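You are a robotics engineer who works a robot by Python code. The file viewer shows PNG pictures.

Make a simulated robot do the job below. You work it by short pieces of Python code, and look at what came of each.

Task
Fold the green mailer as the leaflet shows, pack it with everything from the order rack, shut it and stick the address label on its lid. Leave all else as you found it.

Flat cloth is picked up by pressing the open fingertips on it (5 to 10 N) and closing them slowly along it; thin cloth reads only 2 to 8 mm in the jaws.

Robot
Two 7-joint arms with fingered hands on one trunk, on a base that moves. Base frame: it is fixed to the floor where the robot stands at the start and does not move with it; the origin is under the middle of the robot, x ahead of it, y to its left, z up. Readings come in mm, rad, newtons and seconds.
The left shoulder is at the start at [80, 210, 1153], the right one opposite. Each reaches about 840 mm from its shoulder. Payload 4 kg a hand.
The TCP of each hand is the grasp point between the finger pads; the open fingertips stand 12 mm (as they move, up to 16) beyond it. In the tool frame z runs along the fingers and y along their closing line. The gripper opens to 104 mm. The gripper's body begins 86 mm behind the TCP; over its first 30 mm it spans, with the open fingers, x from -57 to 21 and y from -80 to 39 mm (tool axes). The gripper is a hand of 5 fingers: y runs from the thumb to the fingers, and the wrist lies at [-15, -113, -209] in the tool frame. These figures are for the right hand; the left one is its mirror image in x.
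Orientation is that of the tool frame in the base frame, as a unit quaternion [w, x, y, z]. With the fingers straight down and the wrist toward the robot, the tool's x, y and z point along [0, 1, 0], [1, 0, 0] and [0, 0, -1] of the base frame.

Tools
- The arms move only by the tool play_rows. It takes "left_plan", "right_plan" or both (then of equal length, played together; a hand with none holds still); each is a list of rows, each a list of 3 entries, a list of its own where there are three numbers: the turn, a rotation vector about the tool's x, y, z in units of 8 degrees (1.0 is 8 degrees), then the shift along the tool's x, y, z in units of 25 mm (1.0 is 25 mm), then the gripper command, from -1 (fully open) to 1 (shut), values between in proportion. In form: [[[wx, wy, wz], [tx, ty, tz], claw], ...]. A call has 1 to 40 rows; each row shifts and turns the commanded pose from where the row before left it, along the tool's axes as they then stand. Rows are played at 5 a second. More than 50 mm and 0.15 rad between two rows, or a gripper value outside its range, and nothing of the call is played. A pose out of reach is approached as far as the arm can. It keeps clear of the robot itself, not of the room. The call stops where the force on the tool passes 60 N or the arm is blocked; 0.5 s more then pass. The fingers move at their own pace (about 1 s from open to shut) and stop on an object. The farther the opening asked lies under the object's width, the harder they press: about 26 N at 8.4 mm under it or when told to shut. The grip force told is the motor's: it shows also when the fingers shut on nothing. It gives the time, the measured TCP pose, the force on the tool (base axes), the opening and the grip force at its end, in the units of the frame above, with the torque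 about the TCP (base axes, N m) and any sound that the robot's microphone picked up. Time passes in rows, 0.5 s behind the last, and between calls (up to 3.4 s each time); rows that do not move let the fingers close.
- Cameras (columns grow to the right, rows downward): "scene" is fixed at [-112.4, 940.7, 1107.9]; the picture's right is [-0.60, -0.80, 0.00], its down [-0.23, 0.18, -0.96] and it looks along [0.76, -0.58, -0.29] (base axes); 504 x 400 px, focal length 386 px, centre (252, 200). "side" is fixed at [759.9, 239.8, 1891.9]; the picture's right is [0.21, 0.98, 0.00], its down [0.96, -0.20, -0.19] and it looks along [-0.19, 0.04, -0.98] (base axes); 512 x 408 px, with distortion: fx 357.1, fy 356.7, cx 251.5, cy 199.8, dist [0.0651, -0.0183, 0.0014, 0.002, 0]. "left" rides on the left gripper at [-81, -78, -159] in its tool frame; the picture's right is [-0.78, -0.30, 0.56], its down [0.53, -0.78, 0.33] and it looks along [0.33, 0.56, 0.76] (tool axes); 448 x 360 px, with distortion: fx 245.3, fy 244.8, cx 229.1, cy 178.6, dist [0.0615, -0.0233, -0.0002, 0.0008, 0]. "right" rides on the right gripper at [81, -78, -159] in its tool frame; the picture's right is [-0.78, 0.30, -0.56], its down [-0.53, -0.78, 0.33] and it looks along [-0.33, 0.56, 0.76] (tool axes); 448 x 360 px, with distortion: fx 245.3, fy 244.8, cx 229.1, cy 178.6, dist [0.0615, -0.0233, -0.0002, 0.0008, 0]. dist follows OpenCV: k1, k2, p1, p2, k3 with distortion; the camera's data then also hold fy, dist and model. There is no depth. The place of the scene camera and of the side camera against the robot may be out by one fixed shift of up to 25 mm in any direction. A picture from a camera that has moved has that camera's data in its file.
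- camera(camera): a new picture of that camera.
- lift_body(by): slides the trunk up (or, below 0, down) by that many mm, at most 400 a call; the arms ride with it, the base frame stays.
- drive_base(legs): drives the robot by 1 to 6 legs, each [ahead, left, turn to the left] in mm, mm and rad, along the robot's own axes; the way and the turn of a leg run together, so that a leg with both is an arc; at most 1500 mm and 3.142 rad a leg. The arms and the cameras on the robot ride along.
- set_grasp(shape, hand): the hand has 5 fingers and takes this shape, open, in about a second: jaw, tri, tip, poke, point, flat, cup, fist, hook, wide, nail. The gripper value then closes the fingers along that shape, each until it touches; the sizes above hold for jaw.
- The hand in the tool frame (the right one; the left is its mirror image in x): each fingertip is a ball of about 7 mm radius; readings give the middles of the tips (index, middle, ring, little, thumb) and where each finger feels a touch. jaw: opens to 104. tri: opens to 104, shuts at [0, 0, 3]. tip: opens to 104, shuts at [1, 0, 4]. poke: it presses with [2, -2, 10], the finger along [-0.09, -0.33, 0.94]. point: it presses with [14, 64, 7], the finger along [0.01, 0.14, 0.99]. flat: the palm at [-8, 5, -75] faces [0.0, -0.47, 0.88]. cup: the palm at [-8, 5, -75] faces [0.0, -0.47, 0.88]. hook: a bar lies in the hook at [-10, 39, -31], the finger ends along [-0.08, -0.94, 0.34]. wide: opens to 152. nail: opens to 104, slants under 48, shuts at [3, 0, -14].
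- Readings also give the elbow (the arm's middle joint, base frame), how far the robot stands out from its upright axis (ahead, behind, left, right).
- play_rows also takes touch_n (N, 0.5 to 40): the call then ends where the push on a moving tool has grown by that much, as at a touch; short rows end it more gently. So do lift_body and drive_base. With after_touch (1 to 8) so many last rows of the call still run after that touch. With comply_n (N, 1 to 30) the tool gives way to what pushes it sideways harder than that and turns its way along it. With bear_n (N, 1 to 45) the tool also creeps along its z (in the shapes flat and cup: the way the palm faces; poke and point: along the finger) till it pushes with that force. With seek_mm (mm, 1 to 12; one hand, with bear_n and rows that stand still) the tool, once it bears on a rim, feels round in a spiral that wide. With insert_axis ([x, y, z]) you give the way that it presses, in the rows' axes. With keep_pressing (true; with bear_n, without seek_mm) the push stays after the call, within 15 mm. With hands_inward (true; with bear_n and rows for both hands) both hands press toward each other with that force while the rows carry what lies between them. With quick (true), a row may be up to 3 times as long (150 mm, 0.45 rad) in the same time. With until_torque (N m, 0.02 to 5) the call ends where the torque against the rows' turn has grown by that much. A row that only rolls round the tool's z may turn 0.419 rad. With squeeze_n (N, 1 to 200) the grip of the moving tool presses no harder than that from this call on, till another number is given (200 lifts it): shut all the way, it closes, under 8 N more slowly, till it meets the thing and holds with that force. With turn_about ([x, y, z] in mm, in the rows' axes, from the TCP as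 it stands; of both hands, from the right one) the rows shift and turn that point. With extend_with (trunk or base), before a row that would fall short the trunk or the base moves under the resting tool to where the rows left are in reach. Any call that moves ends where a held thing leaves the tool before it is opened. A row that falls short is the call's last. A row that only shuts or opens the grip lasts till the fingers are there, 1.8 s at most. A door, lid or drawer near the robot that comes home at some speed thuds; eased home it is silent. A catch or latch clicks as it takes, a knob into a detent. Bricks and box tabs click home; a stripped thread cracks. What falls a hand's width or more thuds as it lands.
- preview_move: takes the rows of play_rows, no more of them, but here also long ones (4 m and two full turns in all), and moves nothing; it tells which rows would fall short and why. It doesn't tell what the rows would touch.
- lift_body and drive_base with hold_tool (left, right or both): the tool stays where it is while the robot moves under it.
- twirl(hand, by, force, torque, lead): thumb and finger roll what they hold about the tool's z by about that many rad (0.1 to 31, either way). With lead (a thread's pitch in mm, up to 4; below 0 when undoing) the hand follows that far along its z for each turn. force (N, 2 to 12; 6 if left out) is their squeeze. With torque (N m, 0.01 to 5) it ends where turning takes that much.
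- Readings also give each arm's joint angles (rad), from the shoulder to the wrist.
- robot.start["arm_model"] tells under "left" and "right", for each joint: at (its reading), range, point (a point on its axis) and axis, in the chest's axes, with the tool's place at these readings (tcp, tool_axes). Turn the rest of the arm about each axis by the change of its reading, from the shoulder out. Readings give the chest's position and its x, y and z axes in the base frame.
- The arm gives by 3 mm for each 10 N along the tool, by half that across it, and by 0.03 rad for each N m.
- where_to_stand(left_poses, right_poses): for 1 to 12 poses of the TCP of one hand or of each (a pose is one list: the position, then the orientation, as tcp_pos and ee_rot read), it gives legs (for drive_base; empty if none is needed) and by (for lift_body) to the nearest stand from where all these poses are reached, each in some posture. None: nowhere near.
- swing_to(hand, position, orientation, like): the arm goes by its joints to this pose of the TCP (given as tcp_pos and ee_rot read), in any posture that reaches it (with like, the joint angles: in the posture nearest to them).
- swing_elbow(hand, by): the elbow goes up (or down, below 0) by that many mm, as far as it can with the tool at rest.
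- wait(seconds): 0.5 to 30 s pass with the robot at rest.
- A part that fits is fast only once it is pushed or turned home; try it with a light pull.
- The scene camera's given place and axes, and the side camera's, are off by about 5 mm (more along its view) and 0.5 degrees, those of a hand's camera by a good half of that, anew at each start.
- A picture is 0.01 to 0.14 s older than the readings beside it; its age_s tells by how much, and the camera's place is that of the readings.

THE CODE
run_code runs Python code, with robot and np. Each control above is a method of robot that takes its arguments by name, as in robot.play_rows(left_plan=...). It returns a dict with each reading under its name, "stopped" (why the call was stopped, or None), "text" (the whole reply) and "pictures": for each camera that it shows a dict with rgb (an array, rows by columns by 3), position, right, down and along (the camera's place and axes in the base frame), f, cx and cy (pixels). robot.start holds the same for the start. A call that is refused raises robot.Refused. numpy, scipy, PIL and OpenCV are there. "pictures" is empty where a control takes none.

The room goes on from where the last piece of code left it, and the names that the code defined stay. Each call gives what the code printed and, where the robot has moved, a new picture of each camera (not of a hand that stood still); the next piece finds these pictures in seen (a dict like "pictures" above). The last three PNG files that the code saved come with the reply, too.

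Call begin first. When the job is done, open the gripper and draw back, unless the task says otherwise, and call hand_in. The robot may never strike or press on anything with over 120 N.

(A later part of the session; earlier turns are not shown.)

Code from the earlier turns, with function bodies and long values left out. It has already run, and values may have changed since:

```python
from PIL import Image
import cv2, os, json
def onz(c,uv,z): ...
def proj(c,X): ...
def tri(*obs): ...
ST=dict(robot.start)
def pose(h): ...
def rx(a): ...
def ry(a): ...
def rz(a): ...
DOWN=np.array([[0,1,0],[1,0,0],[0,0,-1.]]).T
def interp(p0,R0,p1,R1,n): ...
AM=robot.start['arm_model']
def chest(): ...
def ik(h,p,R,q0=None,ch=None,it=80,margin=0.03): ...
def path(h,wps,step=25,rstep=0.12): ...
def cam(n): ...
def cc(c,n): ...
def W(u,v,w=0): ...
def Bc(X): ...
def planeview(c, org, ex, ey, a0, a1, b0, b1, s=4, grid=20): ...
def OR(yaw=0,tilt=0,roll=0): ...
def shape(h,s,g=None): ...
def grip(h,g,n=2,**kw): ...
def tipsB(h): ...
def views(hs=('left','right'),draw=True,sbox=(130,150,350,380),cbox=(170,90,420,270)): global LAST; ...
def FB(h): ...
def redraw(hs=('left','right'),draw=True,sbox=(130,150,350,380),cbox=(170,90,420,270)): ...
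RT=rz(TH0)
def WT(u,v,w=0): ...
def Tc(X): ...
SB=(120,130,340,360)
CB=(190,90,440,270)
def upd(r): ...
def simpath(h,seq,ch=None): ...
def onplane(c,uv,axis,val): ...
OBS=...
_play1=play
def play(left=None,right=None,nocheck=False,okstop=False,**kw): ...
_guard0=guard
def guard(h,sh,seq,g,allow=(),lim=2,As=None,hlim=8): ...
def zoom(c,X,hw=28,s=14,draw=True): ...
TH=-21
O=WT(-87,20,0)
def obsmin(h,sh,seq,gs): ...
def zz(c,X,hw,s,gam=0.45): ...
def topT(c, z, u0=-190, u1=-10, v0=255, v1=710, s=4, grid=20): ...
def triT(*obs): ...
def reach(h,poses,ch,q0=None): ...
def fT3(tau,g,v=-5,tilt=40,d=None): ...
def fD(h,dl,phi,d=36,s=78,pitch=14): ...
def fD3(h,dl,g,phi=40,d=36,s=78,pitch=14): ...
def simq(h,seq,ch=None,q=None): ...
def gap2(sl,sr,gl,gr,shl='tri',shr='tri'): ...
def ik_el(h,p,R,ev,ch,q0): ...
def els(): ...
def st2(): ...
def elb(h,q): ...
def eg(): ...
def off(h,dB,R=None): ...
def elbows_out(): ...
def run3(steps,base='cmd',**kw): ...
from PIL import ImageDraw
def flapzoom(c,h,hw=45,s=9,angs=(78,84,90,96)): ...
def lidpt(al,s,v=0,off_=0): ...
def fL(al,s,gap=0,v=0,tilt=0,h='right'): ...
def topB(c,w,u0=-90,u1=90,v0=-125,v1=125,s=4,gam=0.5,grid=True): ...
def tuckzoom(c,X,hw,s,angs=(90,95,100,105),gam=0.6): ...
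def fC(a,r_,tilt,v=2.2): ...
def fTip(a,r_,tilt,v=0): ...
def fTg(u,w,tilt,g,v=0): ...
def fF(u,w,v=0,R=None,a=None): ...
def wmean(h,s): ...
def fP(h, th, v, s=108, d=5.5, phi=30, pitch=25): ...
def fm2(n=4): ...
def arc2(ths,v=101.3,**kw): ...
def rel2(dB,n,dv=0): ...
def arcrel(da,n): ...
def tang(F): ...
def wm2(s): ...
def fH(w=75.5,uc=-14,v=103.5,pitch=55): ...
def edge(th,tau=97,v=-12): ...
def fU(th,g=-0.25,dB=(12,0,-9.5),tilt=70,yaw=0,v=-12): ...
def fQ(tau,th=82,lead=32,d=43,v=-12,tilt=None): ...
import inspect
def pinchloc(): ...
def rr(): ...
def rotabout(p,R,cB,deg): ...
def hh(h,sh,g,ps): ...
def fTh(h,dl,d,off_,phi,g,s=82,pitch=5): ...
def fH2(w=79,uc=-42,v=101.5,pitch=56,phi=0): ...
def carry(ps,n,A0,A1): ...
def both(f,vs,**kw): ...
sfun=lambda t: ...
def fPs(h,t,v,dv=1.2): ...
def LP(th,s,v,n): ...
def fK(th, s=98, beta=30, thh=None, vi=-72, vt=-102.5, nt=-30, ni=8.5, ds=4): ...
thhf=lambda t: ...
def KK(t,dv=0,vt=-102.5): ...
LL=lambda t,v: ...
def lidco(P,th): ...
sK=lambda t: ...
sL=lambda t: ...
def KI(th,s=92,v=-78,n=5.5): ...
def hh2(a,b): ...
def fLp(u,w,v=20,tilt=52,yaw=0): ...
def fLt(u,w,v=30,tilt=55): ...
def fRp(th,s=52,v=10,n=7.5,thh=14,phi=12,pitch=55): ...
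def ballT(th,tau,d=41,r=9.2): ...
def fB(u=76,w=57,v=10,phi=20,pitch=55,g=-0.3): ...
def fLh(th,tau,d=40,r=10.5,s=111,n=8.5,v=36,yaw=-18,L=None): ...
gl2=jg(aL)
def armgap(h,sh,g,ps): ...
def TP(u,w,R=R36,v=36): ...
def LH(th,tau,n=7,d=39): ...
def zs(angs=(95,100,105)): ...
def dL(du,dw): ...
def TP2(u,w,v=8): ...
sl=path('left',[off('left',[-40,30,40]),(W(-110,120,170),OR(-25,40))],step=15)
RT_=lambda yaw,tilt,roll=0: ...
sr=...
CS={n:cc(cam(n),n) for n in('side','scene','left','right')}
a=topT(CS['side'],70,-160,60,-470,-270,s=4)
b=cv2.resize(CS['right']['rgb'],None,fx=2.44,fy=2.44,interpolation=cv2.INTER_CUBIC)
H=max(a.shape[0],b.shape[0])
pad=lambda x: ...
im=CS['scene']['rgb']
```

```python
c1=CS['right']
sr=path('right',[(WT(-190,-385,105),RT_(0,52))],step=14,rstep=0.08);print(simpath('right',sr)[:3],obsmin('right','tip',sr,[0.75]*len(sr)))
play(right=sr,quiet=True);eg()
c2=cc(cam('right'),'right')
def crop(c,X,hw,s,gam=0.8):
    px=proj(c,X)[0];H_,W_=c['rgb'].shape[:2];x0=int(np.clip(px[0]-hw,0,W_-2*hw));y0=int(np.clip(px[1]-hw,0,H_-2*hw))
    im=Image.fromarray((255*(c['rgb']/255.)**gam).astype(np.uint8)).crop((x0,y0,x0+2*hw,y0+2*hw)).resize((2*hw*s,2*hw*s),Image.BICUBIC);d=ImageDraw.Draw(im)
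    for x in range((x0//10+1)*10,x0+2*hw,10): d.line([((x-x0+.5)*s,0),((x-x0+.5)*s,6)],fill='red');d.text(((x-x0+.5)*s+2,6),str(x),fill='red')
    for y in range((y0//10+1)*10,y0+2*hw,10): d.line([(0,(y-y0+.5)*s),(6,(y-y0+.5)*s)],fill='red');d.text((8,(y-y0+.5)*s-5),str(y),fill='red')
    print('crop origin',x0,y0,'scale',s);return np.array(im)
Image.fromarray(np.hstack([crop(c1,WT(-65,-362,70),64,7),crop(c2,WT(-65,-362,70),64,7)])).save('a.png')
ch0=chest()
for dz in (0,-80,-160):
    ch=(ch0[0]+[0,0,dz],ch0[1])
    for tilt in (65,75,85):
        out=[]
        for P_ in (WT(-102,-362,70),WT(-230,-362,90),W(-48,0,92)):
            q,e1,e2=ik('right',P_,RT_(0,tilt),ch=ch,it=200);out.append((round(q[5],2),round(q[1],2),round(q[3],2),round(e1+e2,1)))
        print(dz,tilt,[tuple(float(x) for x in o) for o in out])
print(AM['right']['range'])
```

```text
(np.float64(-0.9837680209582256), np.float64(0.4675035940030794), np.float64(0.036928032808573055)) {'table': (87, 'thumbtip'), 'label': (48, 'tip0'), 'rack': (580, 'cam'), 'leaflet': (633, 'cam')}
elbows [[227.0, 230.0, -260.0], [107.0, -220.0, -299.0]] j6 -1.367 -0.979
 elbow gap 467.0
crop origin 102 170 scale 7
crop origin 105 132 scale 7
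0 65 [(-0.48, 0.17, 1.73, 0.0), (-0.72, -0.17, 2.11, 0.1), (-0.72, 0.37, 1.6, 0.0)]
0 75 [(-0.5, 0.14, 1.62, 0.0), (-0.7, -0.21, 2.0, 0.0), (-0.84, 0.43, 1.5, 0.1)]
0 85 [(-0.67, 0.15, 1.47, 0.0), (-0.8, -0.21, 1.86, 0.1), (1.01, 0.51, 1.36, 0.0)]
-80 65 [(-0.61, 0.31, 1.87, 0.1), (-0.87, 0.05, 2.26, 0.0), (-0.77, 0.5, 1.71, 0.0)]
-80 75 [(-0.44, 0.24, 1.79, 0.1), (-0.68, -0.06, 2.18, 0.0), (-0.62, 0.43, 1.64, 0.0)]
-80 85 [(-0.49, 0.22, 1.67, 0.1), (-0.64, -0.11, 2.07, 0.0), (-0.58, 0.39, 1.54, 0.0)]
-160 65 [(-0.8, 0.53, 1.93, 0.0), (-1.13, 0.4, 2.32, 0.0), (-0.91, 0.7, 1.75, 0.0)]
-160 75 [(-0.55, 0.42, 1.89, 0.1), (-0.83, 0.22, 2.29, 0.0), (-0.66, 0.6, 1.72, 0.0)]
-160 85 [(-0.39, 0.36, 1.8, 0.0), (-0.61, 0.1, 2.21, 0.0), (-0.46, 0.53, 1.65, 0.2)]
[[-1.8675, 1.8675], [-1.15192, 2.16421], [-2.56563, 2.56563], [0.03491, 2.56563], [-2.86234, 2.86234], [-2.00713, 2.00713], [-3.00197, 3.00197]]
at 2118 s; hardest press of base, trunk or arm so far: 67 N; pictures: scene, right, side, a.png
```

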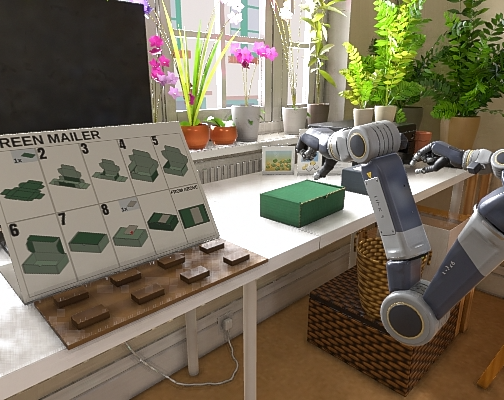

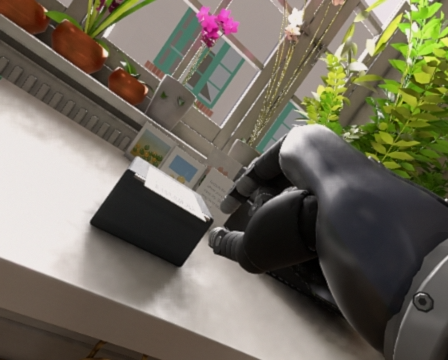

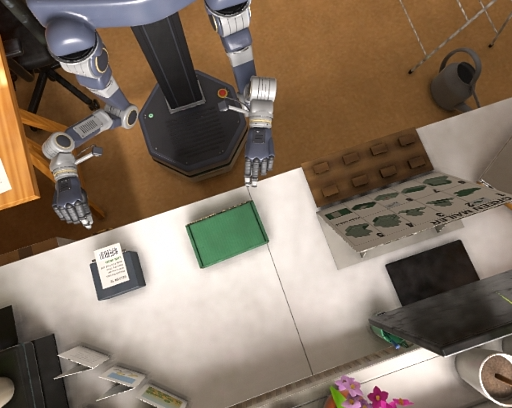

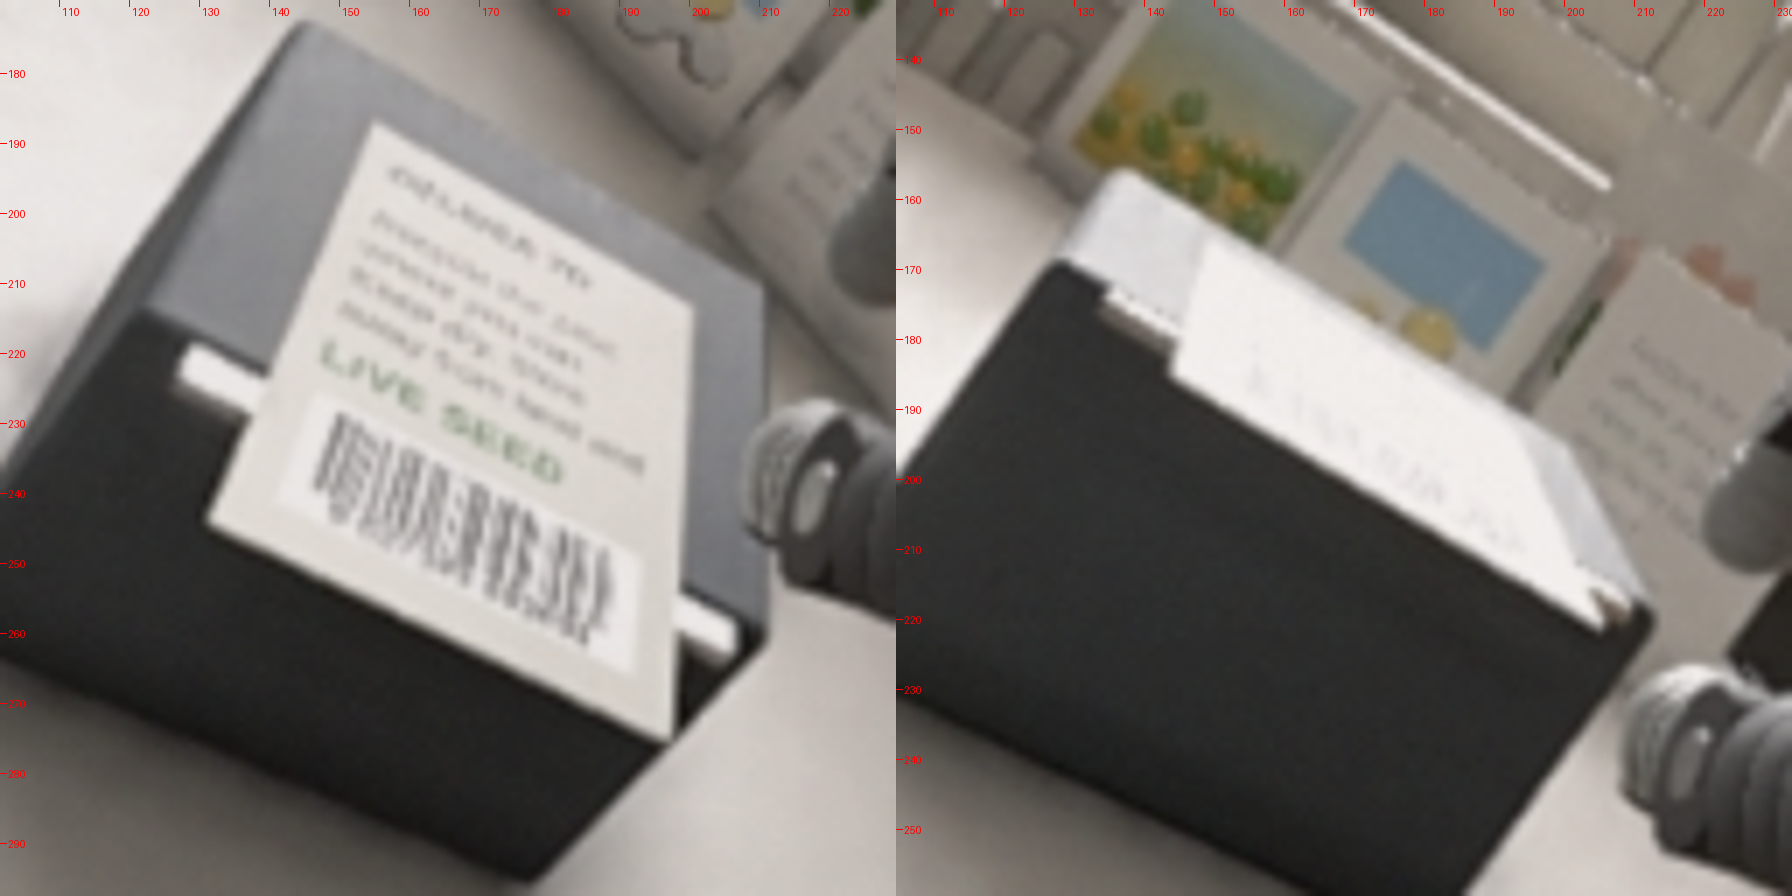

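```python
p1=lambda x,y:(102+x/7-.5,170+y/7-.5);p2=lambda x,y:(105+(x-896)/7-.5,132+y/7-.5)
sd=lambda u,v:proj(CS['side'],WT(u,v,70))[0]
LC={}
for n,a,b,s_ in (('FL',p1(205,521),p2(1168,376),sd(-112.5,-323.5)),('FR',p1(672,745),p2(1605,634),sd(-114,-400)),('BL',p1(373,121),p2(1210,238),sd(1,-323)),('BR',p1(695,307),p2(1500,410),sd(1,-400)),('barL',p1(177,372),p2(1103,303),sd(-88,-312))):
    X,e=tri((c1,a),(c2,b));X3,e3=tri((c1,a),(c2,b),(CS['side'],s_));LC[n]=Tc(X3);print(n,Tc(X).round(1),e,Tc(X3).round(1),e3)
```

```text
FL [-110.7 -326.7   77. ] [0.4, 0.4] [-111.2 -325.    76.7] [2.1, 1.4, 3.5]
FR [-110.3 -403.3   76.9] [0.7, 0.7] [-113.  -400.4   77.8] [2.5, 1.1, 3.2]
BL [   2.  -327.    77.5] [0.1, 0.1] [   1.6 -325.    77. ] [2.2, 1.9, 4.0]
BR [  -3.7 -397.8   80.9] [3.1, 3.1] [   1.1 -398.4   78.9] [4.1, 2.3, 1.9]
barL [ -84.6 -315.    75.1] [0.4, 0.4] [ -86.7 -313.4   75.7] [2.1, 1.1, 3.1]
at 2118 s; hardest press of base, trunk or arm so far: 67 N; pictures: none, as the robot has not moved
```

```python
play(right=path('right',[(WT(-215,-366,115),RT_(0,58))],step=12,rstep=0.08),quiet=True)
shape('right','jaw');shape('right','tri');gP=0.35;grip('right',gP,4)
r=upd(robot.lift_body(by=-70,hold_tool='both'));print(r['stopped']);eg();print(Tc(pose('right')[0]),Bc(pose('left')[0]),Tc(chest()[0]))
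def fLab(u,tilt=83,w=77,v=-364.5):
    R=RT_(0,tilt);return (WT(u,v,w)-R@[0,0,3.6],R)
for t in (78,83,88): print(t,obsmin('right','tri',[fLab(-99.5,t)],[gP])['table'],obsmin('right','tri',[fLab(-99.5,t)],[1])['table'])
s=path('right',[fLab(-185,75,w=85),fLab(-135)],step=10,rstep=0.07);print(simpath('right',s)[:3],obsmin('right','tri',s,[gP]*len(s)))
```

```text
None
elbows [[294.0, 233.0, -208.0], [132.0, -242.0, -296.0]] j6 -1.571 -1.096
 elbow gap 510.0
[-212.91 -366.18  116.2 ] [-109.36  122.53  170.3 ] [-690.38  -23.24  169.5 ]
78 (39, 'thumb') (49, 'cuff')
83 (36, 'thumbbase') (40, 'cuff')
88 (30, 'cuff') (30, 'cuff')
(np.float64(-0.5145807439063499), np.float64(0.3389856837671017), np.float64(0.1420941772079339)) {'table': (37, 'thumb'), 'label': (-3, 'thumbtip'), 'rack': (543, 'cam'), 'leaflet': (575, 'cam')}
at 2124 s; hardest press of base, trunk or arm so far: 67 N; pictures: scene, right, side
```

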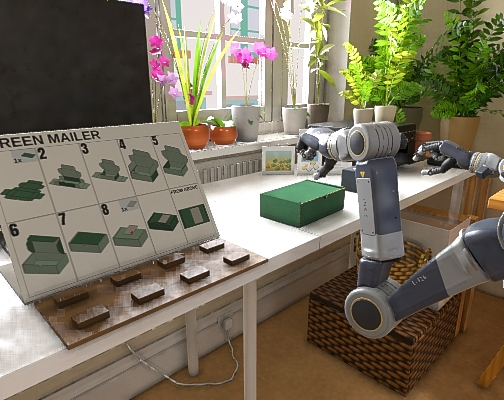

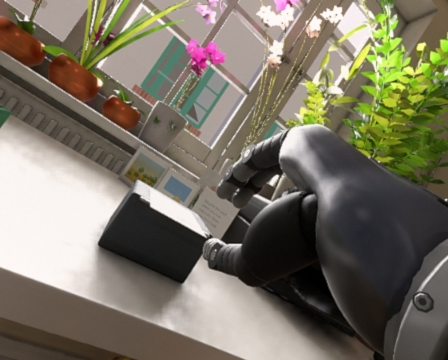

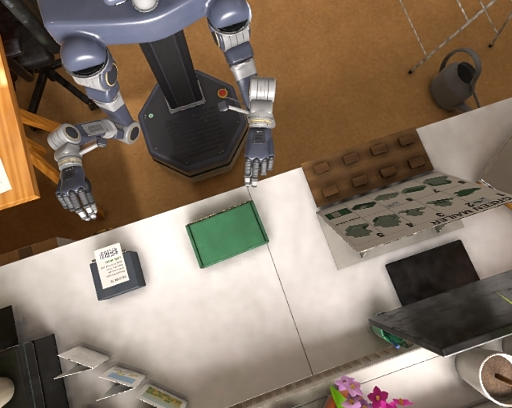

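```python
play(right=s,quiet=True);eg();print(Tc(W(*tipsB('right')[0])),Tc(W(*tipsB('right')[1])),Tc(W(*tipsB('right')[4])),FB('right'))
c3=cc(cam('right'),'right');cs=cc(cam('side'),'side')
def mark(c,pts,X,hw,s,gam=0.7):
    px=proj(c,X)[0];H_,W_=c['rgb'].shape[:2];x0=int(np.clip(px[0]-hw,0,W_-2*hw));y0=int(np.clip(px[1]-hw,0,H_-2*hw))
    im=Image.fromarray((255*(c['rgb']/255.)**gam).astype(np.uint8)).crop((x0,y0,x0+2*hw,y0+2*hw)).resize((2*hw*s,2*hw*s),Image.BICUBIC);d=ImageDraw.Draw(im)
    for P_ in pts:
        p=(proj(c,P_)[0]-[x0,y0]+.5)*s;d.ellipse([p[0]-4,p[1]-4,p[0]+4,p[1]+4],outline='red')
    return np.array(im)
LP4=[WT(-110.5,-326.5,77),WT(-110.5,-403,77),WT(2,-403,77),WT(2,-326.5,77)]
Image.fromarray(np.hstack([mark(c3,LP4,WT(-100,-364,77),88,5),mark(cs,LP4,WT(-100,-364,77),44,10)])).save('a.png')
```

```text
elbows [[293.0, 234.0, -210.0], [94.0, -217.0, -298.0]] j6 -1.569 -0.517
 elbow gap 501.0
[-131.07 -355.66  100.5 ] [-131.12 -371.76  100.8 ] [-138.41 -363.75   53.44] [ 0.56 -0.3  -0.6 ]
at 2127 s; hardest press of base, trunk or arm so far: 67 N; pictures: scene, right, side, a.png
```

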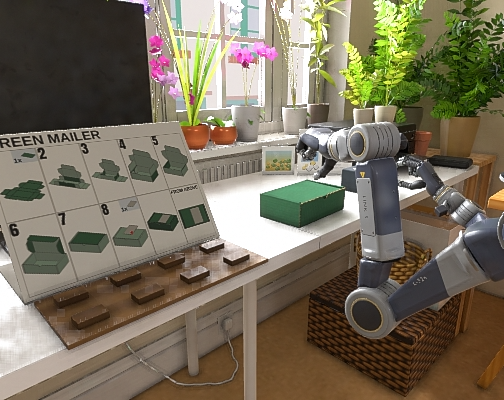

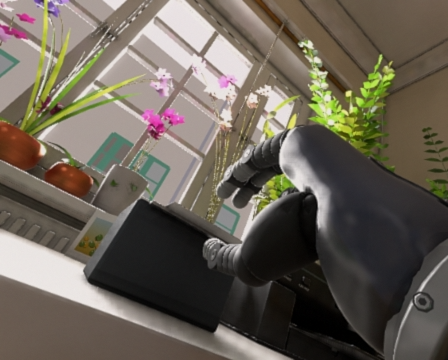

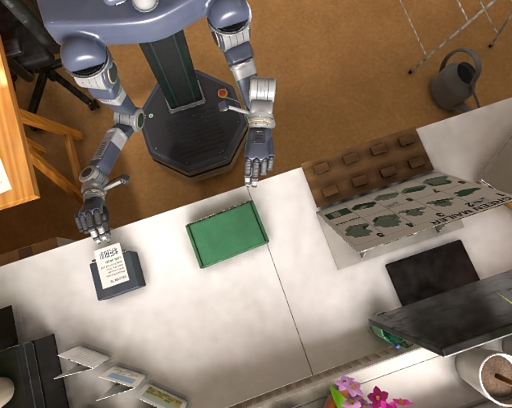

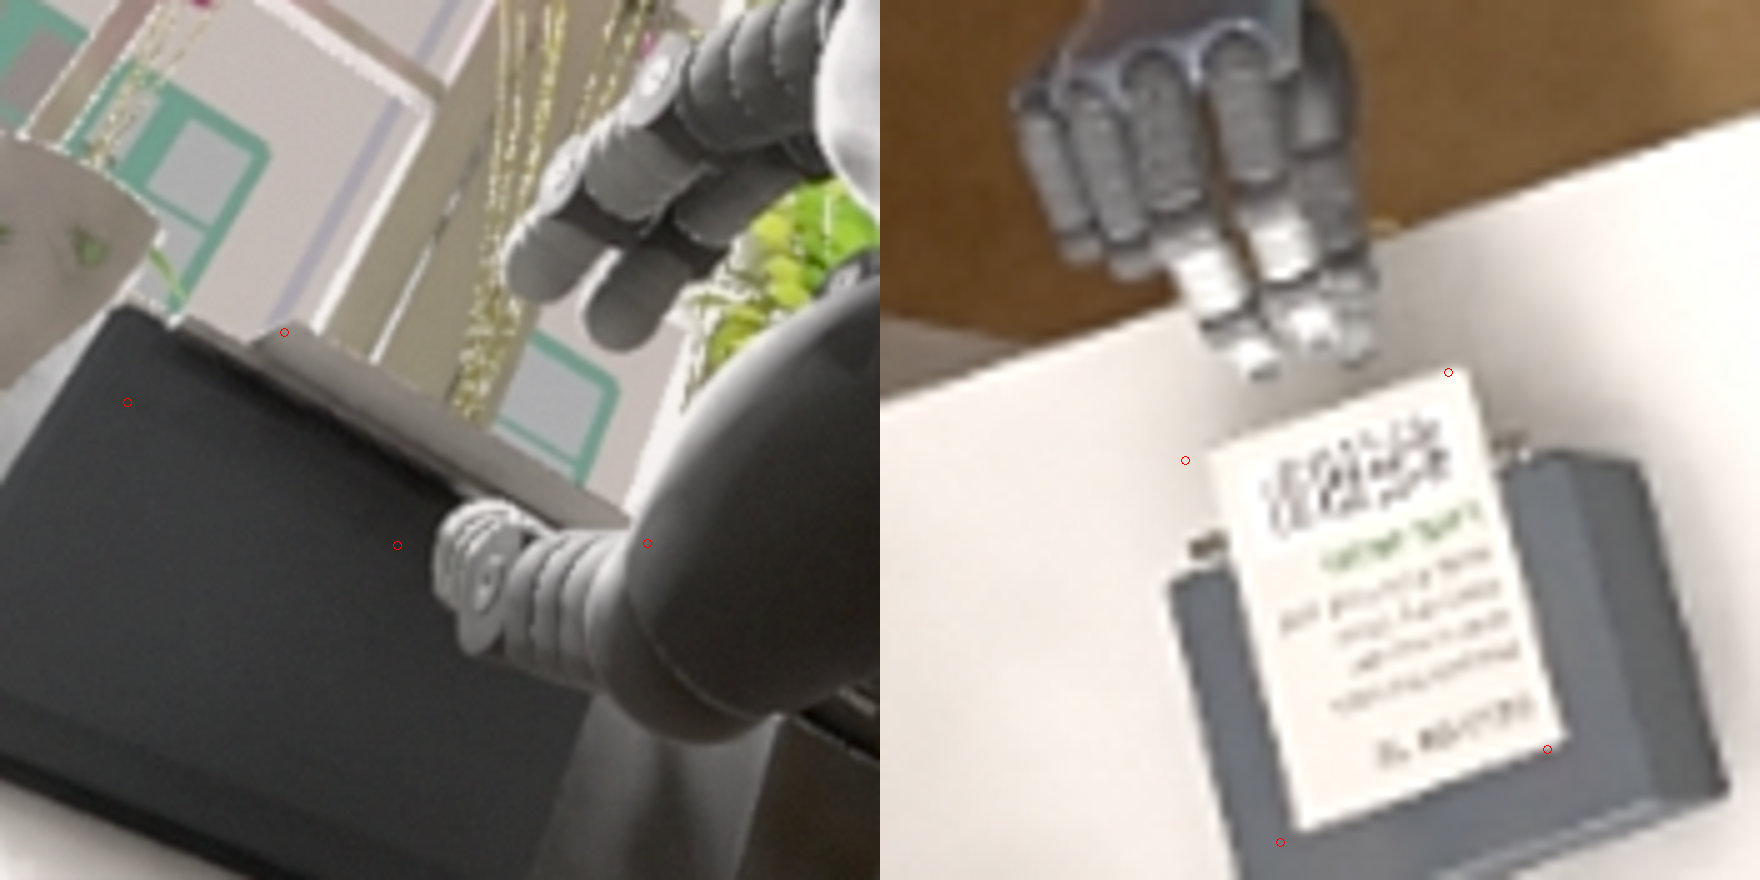

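```python
s=path('right',[fLab(-100.5,84,w=78,v=-365)],step=6);play(right=s,quiet=True)
print(Tc(W(*tipsB('right')[0])),Tc(W(*tipsB('right')[4])),wmean('right',0.5),ST.get('right_touch'))
gs=[0.5,0.62,0.72,0.8,0.86,0.92,1,1,1]
play(right=[s[-1]]*len(gs),gr=gs,quiet=True,squeeze_n=12,base='cmd',okstop=True);upd(robot.wait(seconds=1));rr()
print([Tc(W(*t)).round(1) for t in tipsB('right')[[0,1,4]]])
c3=cc(cam('right'),'right');cs=cc(cam('side'),'side')
Image.fromarray(np.hstack([mark(c3,LP4,WT(-100,-364,77),88,5),mark(cs,LP4,WT(-100,-364,77),44,10)])).save('a.png')
```

```text
[ -97.3  -356.71  100.96] [-103.69 -364.66   53.74] [0.68 0.26 0.01] None
2134.4 w 3.2 ff 11.7 F [0.   0.13 0.39] T [-0.03  0.01  0.03] FL [ 0.11  0.18 -0.05] [[7.9, 1.4, 2.5], [-8.7, 1.6, 3.2], None, None, [-0.1, 1.0, 0.6]]
[array([ -99.2, -355.8,   85.8]), array([-100. , -373. ,   85.5]), array([-102.7, -361.6,   75.7])]
at 2134 s; hardest press of base, trunk or arm so far: 67 N; pictures: scene, right, side, a.png
```

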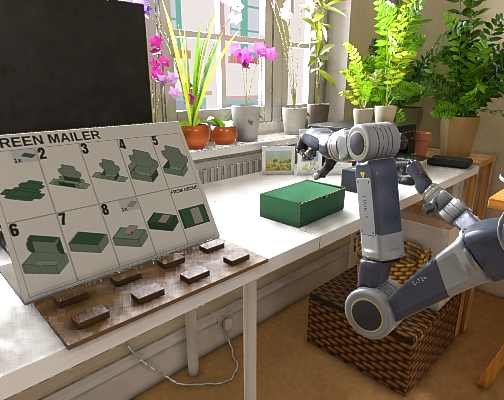

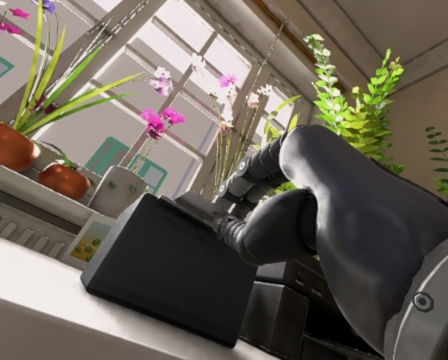

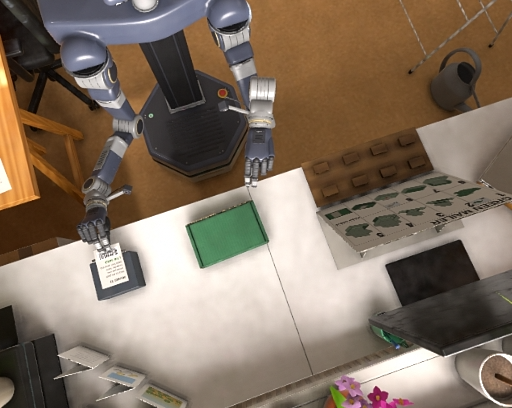

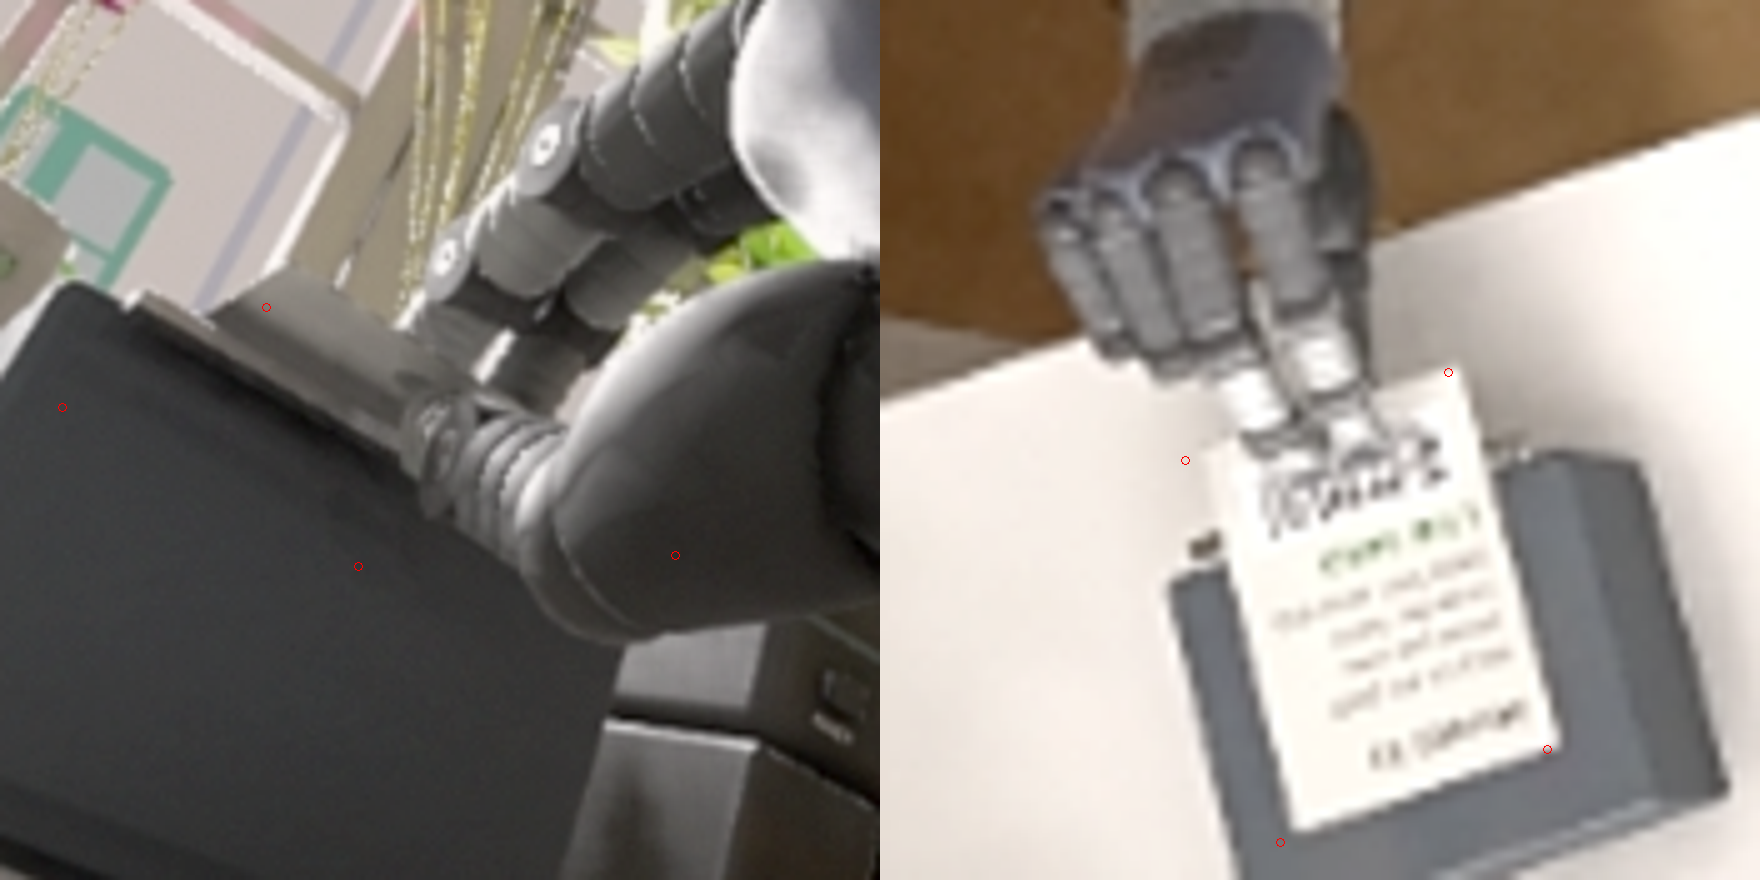

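```python
def offT(h,d): p,R=pose(h);return (p+RT@np.array(d,float),R)
play(right=path('right',[offT('right',[-12,0,8])],step=3),quiet=True,okstop=True);upd(robot.wait(seconds=0.6));rr()
play(right=path('right',[offT('right',[-10,0,25])],step=4),quiet=True,okstop=True);upd(robot.wait(seconds=1));rr()
c3=cc(cam('right'),'right');cs=cc(cam('side'),'side');cl=cc(cam('scene'),'scene')
Image.fromarray(np.hstack([mark(c3,LP4,WT(-100,-364,97),88,5),mark(cs,LP4,WT(-100,-364,77),44,10)])).save('a.png')
Image.fromarray(mark(cl,LP4,WT(-70,-364,87),44,10)).save('b.png')
```

```text
2136.3 w 3.1 ff 11.8 F [ 0.27 -0.32  0.13] T [-0.01  0.   -0.01] FL [-0.12  0.32  0.06] [[8.2, 2.1, 4.0], [-9.0, 1.7, 3.3], None, None, [0.0, 1.2, 0.8]]
2139.2 w 1.2 ff 11.6 F [-0.05 -0.19  0.1 ] T [ 0.03  0.03 -0.05] FL [-0.05 -0.14  0.14] [[9.1, 1.9, 2.7], [-7.8, 0.1, 3.8], None, None, [0.9, 1.0, 2.7]]
at 2139 s; hardest press of base, trunk or arm so far: 67 N; pictures: scene, right, side, a.png, b.png
```

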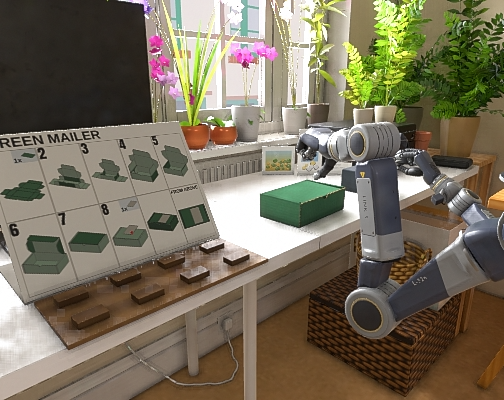

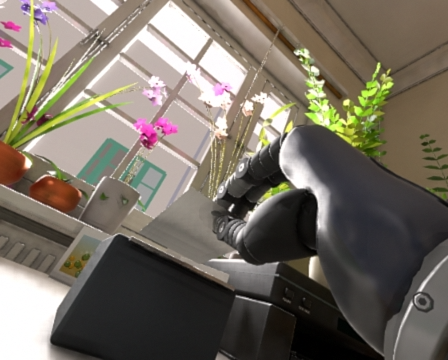

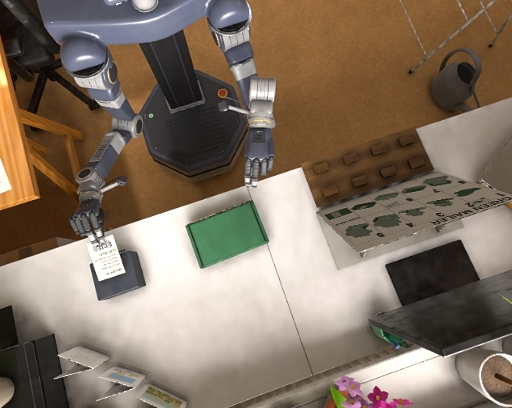

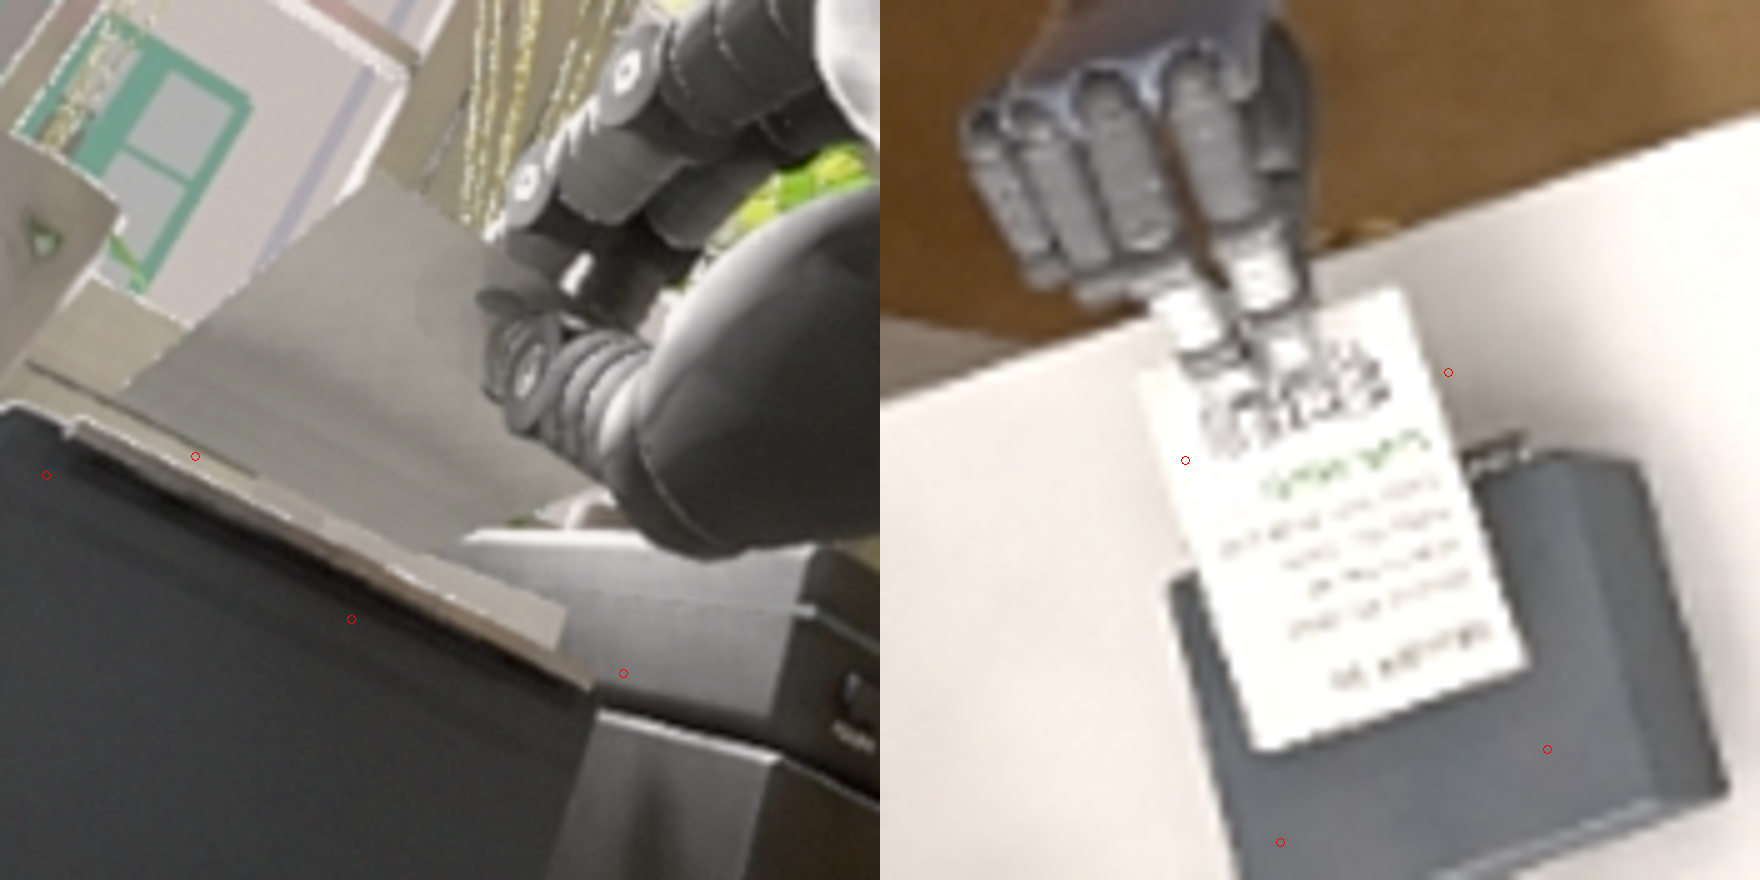

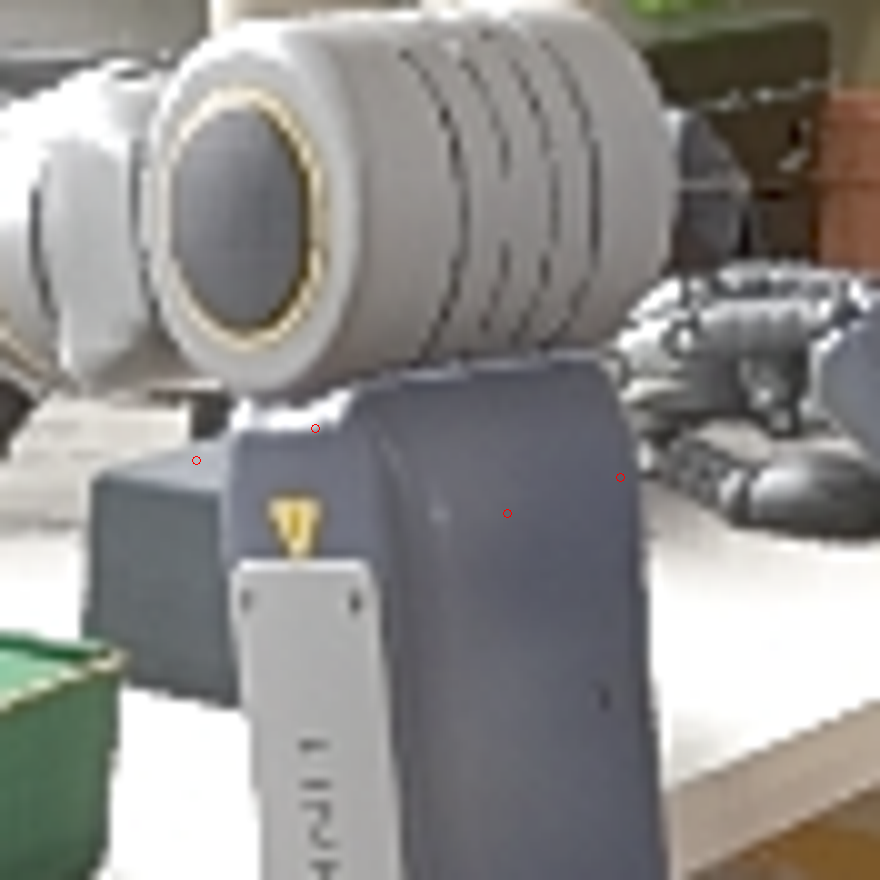

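```python
import inspect
views(('left','right'),draw=False,sbox=(30,150,350,408),cbox=(170,90,504,300))
print(Tc(pose('right')[0]), ST['right_opening'] if 'right_opening' in ST else [k for k in ST if 'right' in k])
st2(); print(O,TH)
print({k:v for k,v in ST.items() if k.startswith('right')})
```

```text
[-126.45 -365.21  111.5 ] ['right_tcp_pos', 'right_ee_rot', 'right_force', 'right_torque', 'right_width', 'right_finger_force', 'right_shape', 'right_fingertips', 'right_joint angles', 'right_elbow', "right joints allow a turn about the tool's z of", 'right_mean force', 'stopped in row 15 (right hand)', 'stopped in row 16 (right hand)', 'stopped in row 17 (right hand)', 'stopped in row 25 (right hand)', 'stopped in row 24 (right hand)', 'stopped in row 18 (right hand)', 'stopped in row 13 (right hand)', 'stopped in row 8 (right hand)', 'stopped in row 10 (right hand)', 'stopped in row 9 (right hand)', 'stopped in row 5 (right hand)', 'stopped in row 12 (right hand)', 'right_still pressing with', 'stopped in row 2 (right hand)', 'right_touch']
left [-109.2  122.6  169.8] [[-92.5, 103.9, 184.1], [-84.6, 120.4, 185.2], [-127.2, 131.1, 149.5]] F [-0.1 -0.5 -0.3] None
right [-109.5 -341.9  111.5] [[-105.2, -333.2, 116.6], [-106.4, -349.4, 118.1], [-107.9, -341.1, 108.2]] F [ 0.7 -0.3  0.5] [[9.1, 1.9, 2.7], [-7.8, 0.1, 3.8], None, None, [0.9, 1.0, 2.7]]
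[637.  203.5 734.4] 9.9
{'right_tcp_pos': [587.9, -152.1, 845.9], 'right_ee_rot': [0.443, 0.492, 0.555, 0.503], 'right_force': [0.7, -0.2, 0.5], 'right_torque': [0.02, 0.03, -0.05], 'right_width': 1.2, 'right_finger_force': 11.6, 'right_shape': 'tri', 'right_fingertips': [[8.9, 5.4, 3.3], [-7.4, 6.9, 2.8], [-23.9, -4.5, -64.8], [-37.1, -5.1, -71.7], [0.8, -3.1, 1.9]], 'right_joint angles': [0.449, 0.206, 0.07, 1.817, 1.888, -0.464, -1.648], 'right_elbow': [131.8, -90.6, 604.0], "right joints allow a turn about the tool's z of": [4.712, -5.061], 'right_mean force': [-0.02, -0.2, 0.1], 'right_still pressing with': 22, 'right_touch': [[9.1, 1.9, 2.7], [-7.8, 0.1, 3.8], None, None, [0.9, 1.0, 2.7]]}
at 2139 s; hardest press of base, trunk or arm so far: 67 N; pictures: b.png
```

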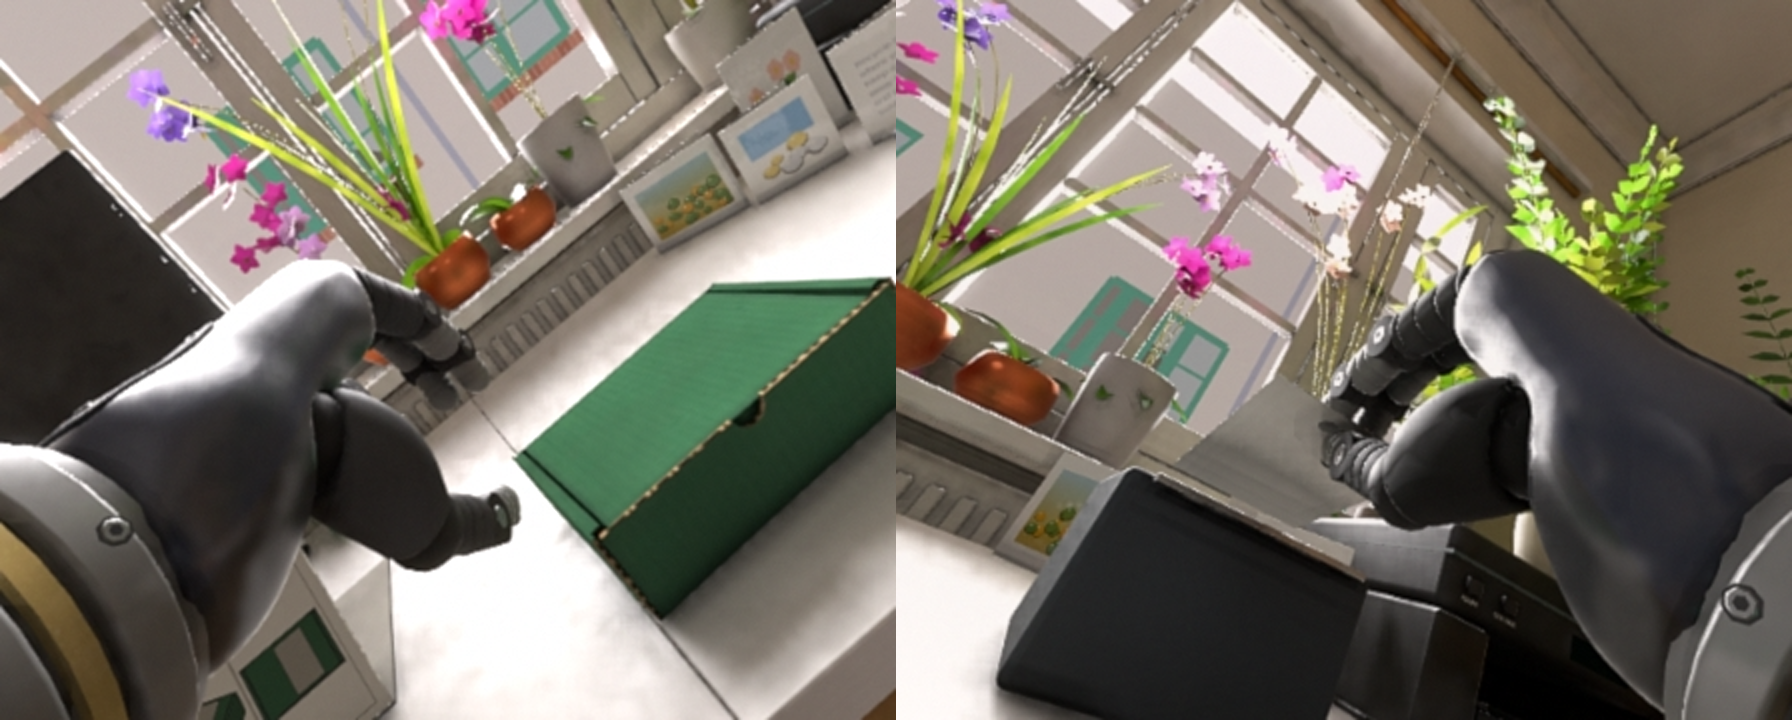

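View a.png

```text
The path a.png is not an absolute path, it should start with `/`. Maybe you meant /a.png?
```

```python
import os;print(os.getcwd())
a=crop(LAST['side'],WT(-80,-365,105),60,7)
b=crop(LAST['right'],WT(-70,-365,105),120,4)
H=max(a.shape[0],b.shape[0]);pad=lambda x:np.pad(x,((0,H-x.shape[0]),(0,0),(0,0)))
Image.fromarray(np.hstack([pad(a),pad(b)])).save('a.png')
```

```text
/workdir/runs/start0
crop origin 42 196 scale 7
crop origin 74 115 scale 4
at 2139 s; hardest press of base, trunk or arm so far: 67 N; pictures: a.png
```

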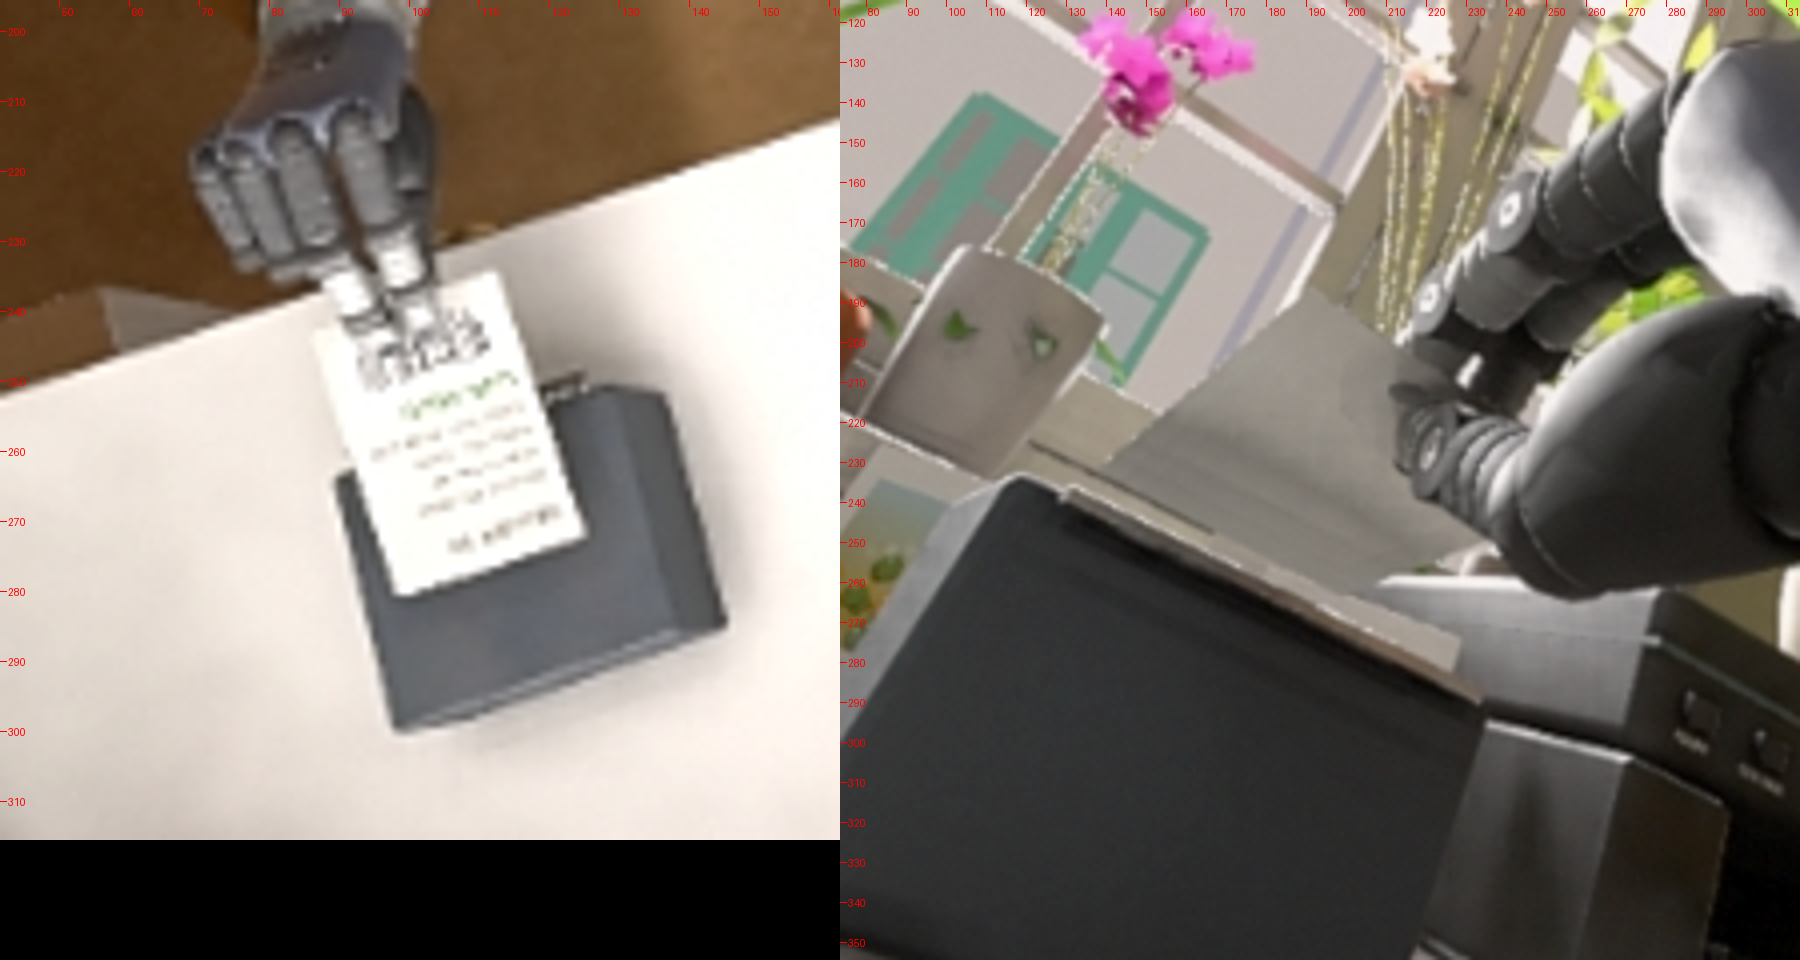

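```python
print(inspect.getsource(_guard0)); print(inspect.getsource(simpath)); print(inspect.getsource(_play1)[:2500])
def pinchB(u,v,w,tilt,yaw=0,roll=0):
    R=OR(yaw,tilt,roll);return (W(u,v,w)-R@[0,0,3.6],R)
seq=path('right',[offT('right',(0,0,30))],step=10)
play(right=seq)
seq=path('right',[pinchB(-75,-150,140,84),pinchB(-60,0,135,84)],step=18,rstep=0.03)
guard('right','tri',seq,1)
print(len(seq))
```

```text
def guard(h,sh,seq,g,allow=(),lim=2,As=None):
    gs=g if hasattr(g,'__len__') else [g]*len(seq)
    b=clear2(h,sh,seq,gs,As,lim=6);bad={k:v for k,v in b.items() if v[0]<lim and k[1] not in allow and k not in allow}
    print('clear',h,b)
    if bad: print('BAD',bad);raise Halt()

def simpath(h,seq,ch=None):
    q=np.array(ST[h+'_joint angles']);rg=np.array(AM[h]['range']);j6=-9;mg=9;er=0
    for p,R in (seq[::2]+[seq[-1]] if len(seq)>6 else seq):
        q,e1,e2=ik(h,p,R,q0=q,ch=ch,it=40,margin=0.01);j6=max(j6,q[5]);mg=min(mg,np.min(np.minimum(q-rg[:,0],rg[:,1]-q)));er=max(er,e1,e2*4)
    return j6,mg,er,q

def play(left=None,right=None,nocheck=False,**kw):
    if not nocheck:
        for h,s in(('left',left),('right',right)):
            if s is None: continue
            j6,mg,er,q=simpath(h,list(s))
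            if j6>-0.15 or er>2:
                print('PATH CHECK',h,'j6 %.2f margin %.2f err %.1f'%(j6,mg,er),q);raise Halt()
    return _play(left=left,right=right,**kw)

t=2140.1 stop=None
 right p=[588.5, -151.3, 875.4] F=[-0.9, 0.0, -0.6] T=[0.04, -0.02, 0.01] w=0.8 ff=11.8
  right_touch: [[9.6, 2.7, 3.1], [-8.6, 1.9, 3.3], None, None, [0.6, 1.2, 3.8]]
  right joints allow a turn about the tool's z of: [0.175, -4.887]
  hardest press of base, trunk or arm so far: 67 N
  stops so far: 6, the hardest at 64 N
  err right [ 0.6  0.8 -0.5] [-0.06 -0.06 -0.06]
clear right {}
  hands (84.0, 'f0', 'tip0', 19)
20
at 2140 s; hardest press of base, trunk or arm so far: 67 N; pictures: scene, right, side
```

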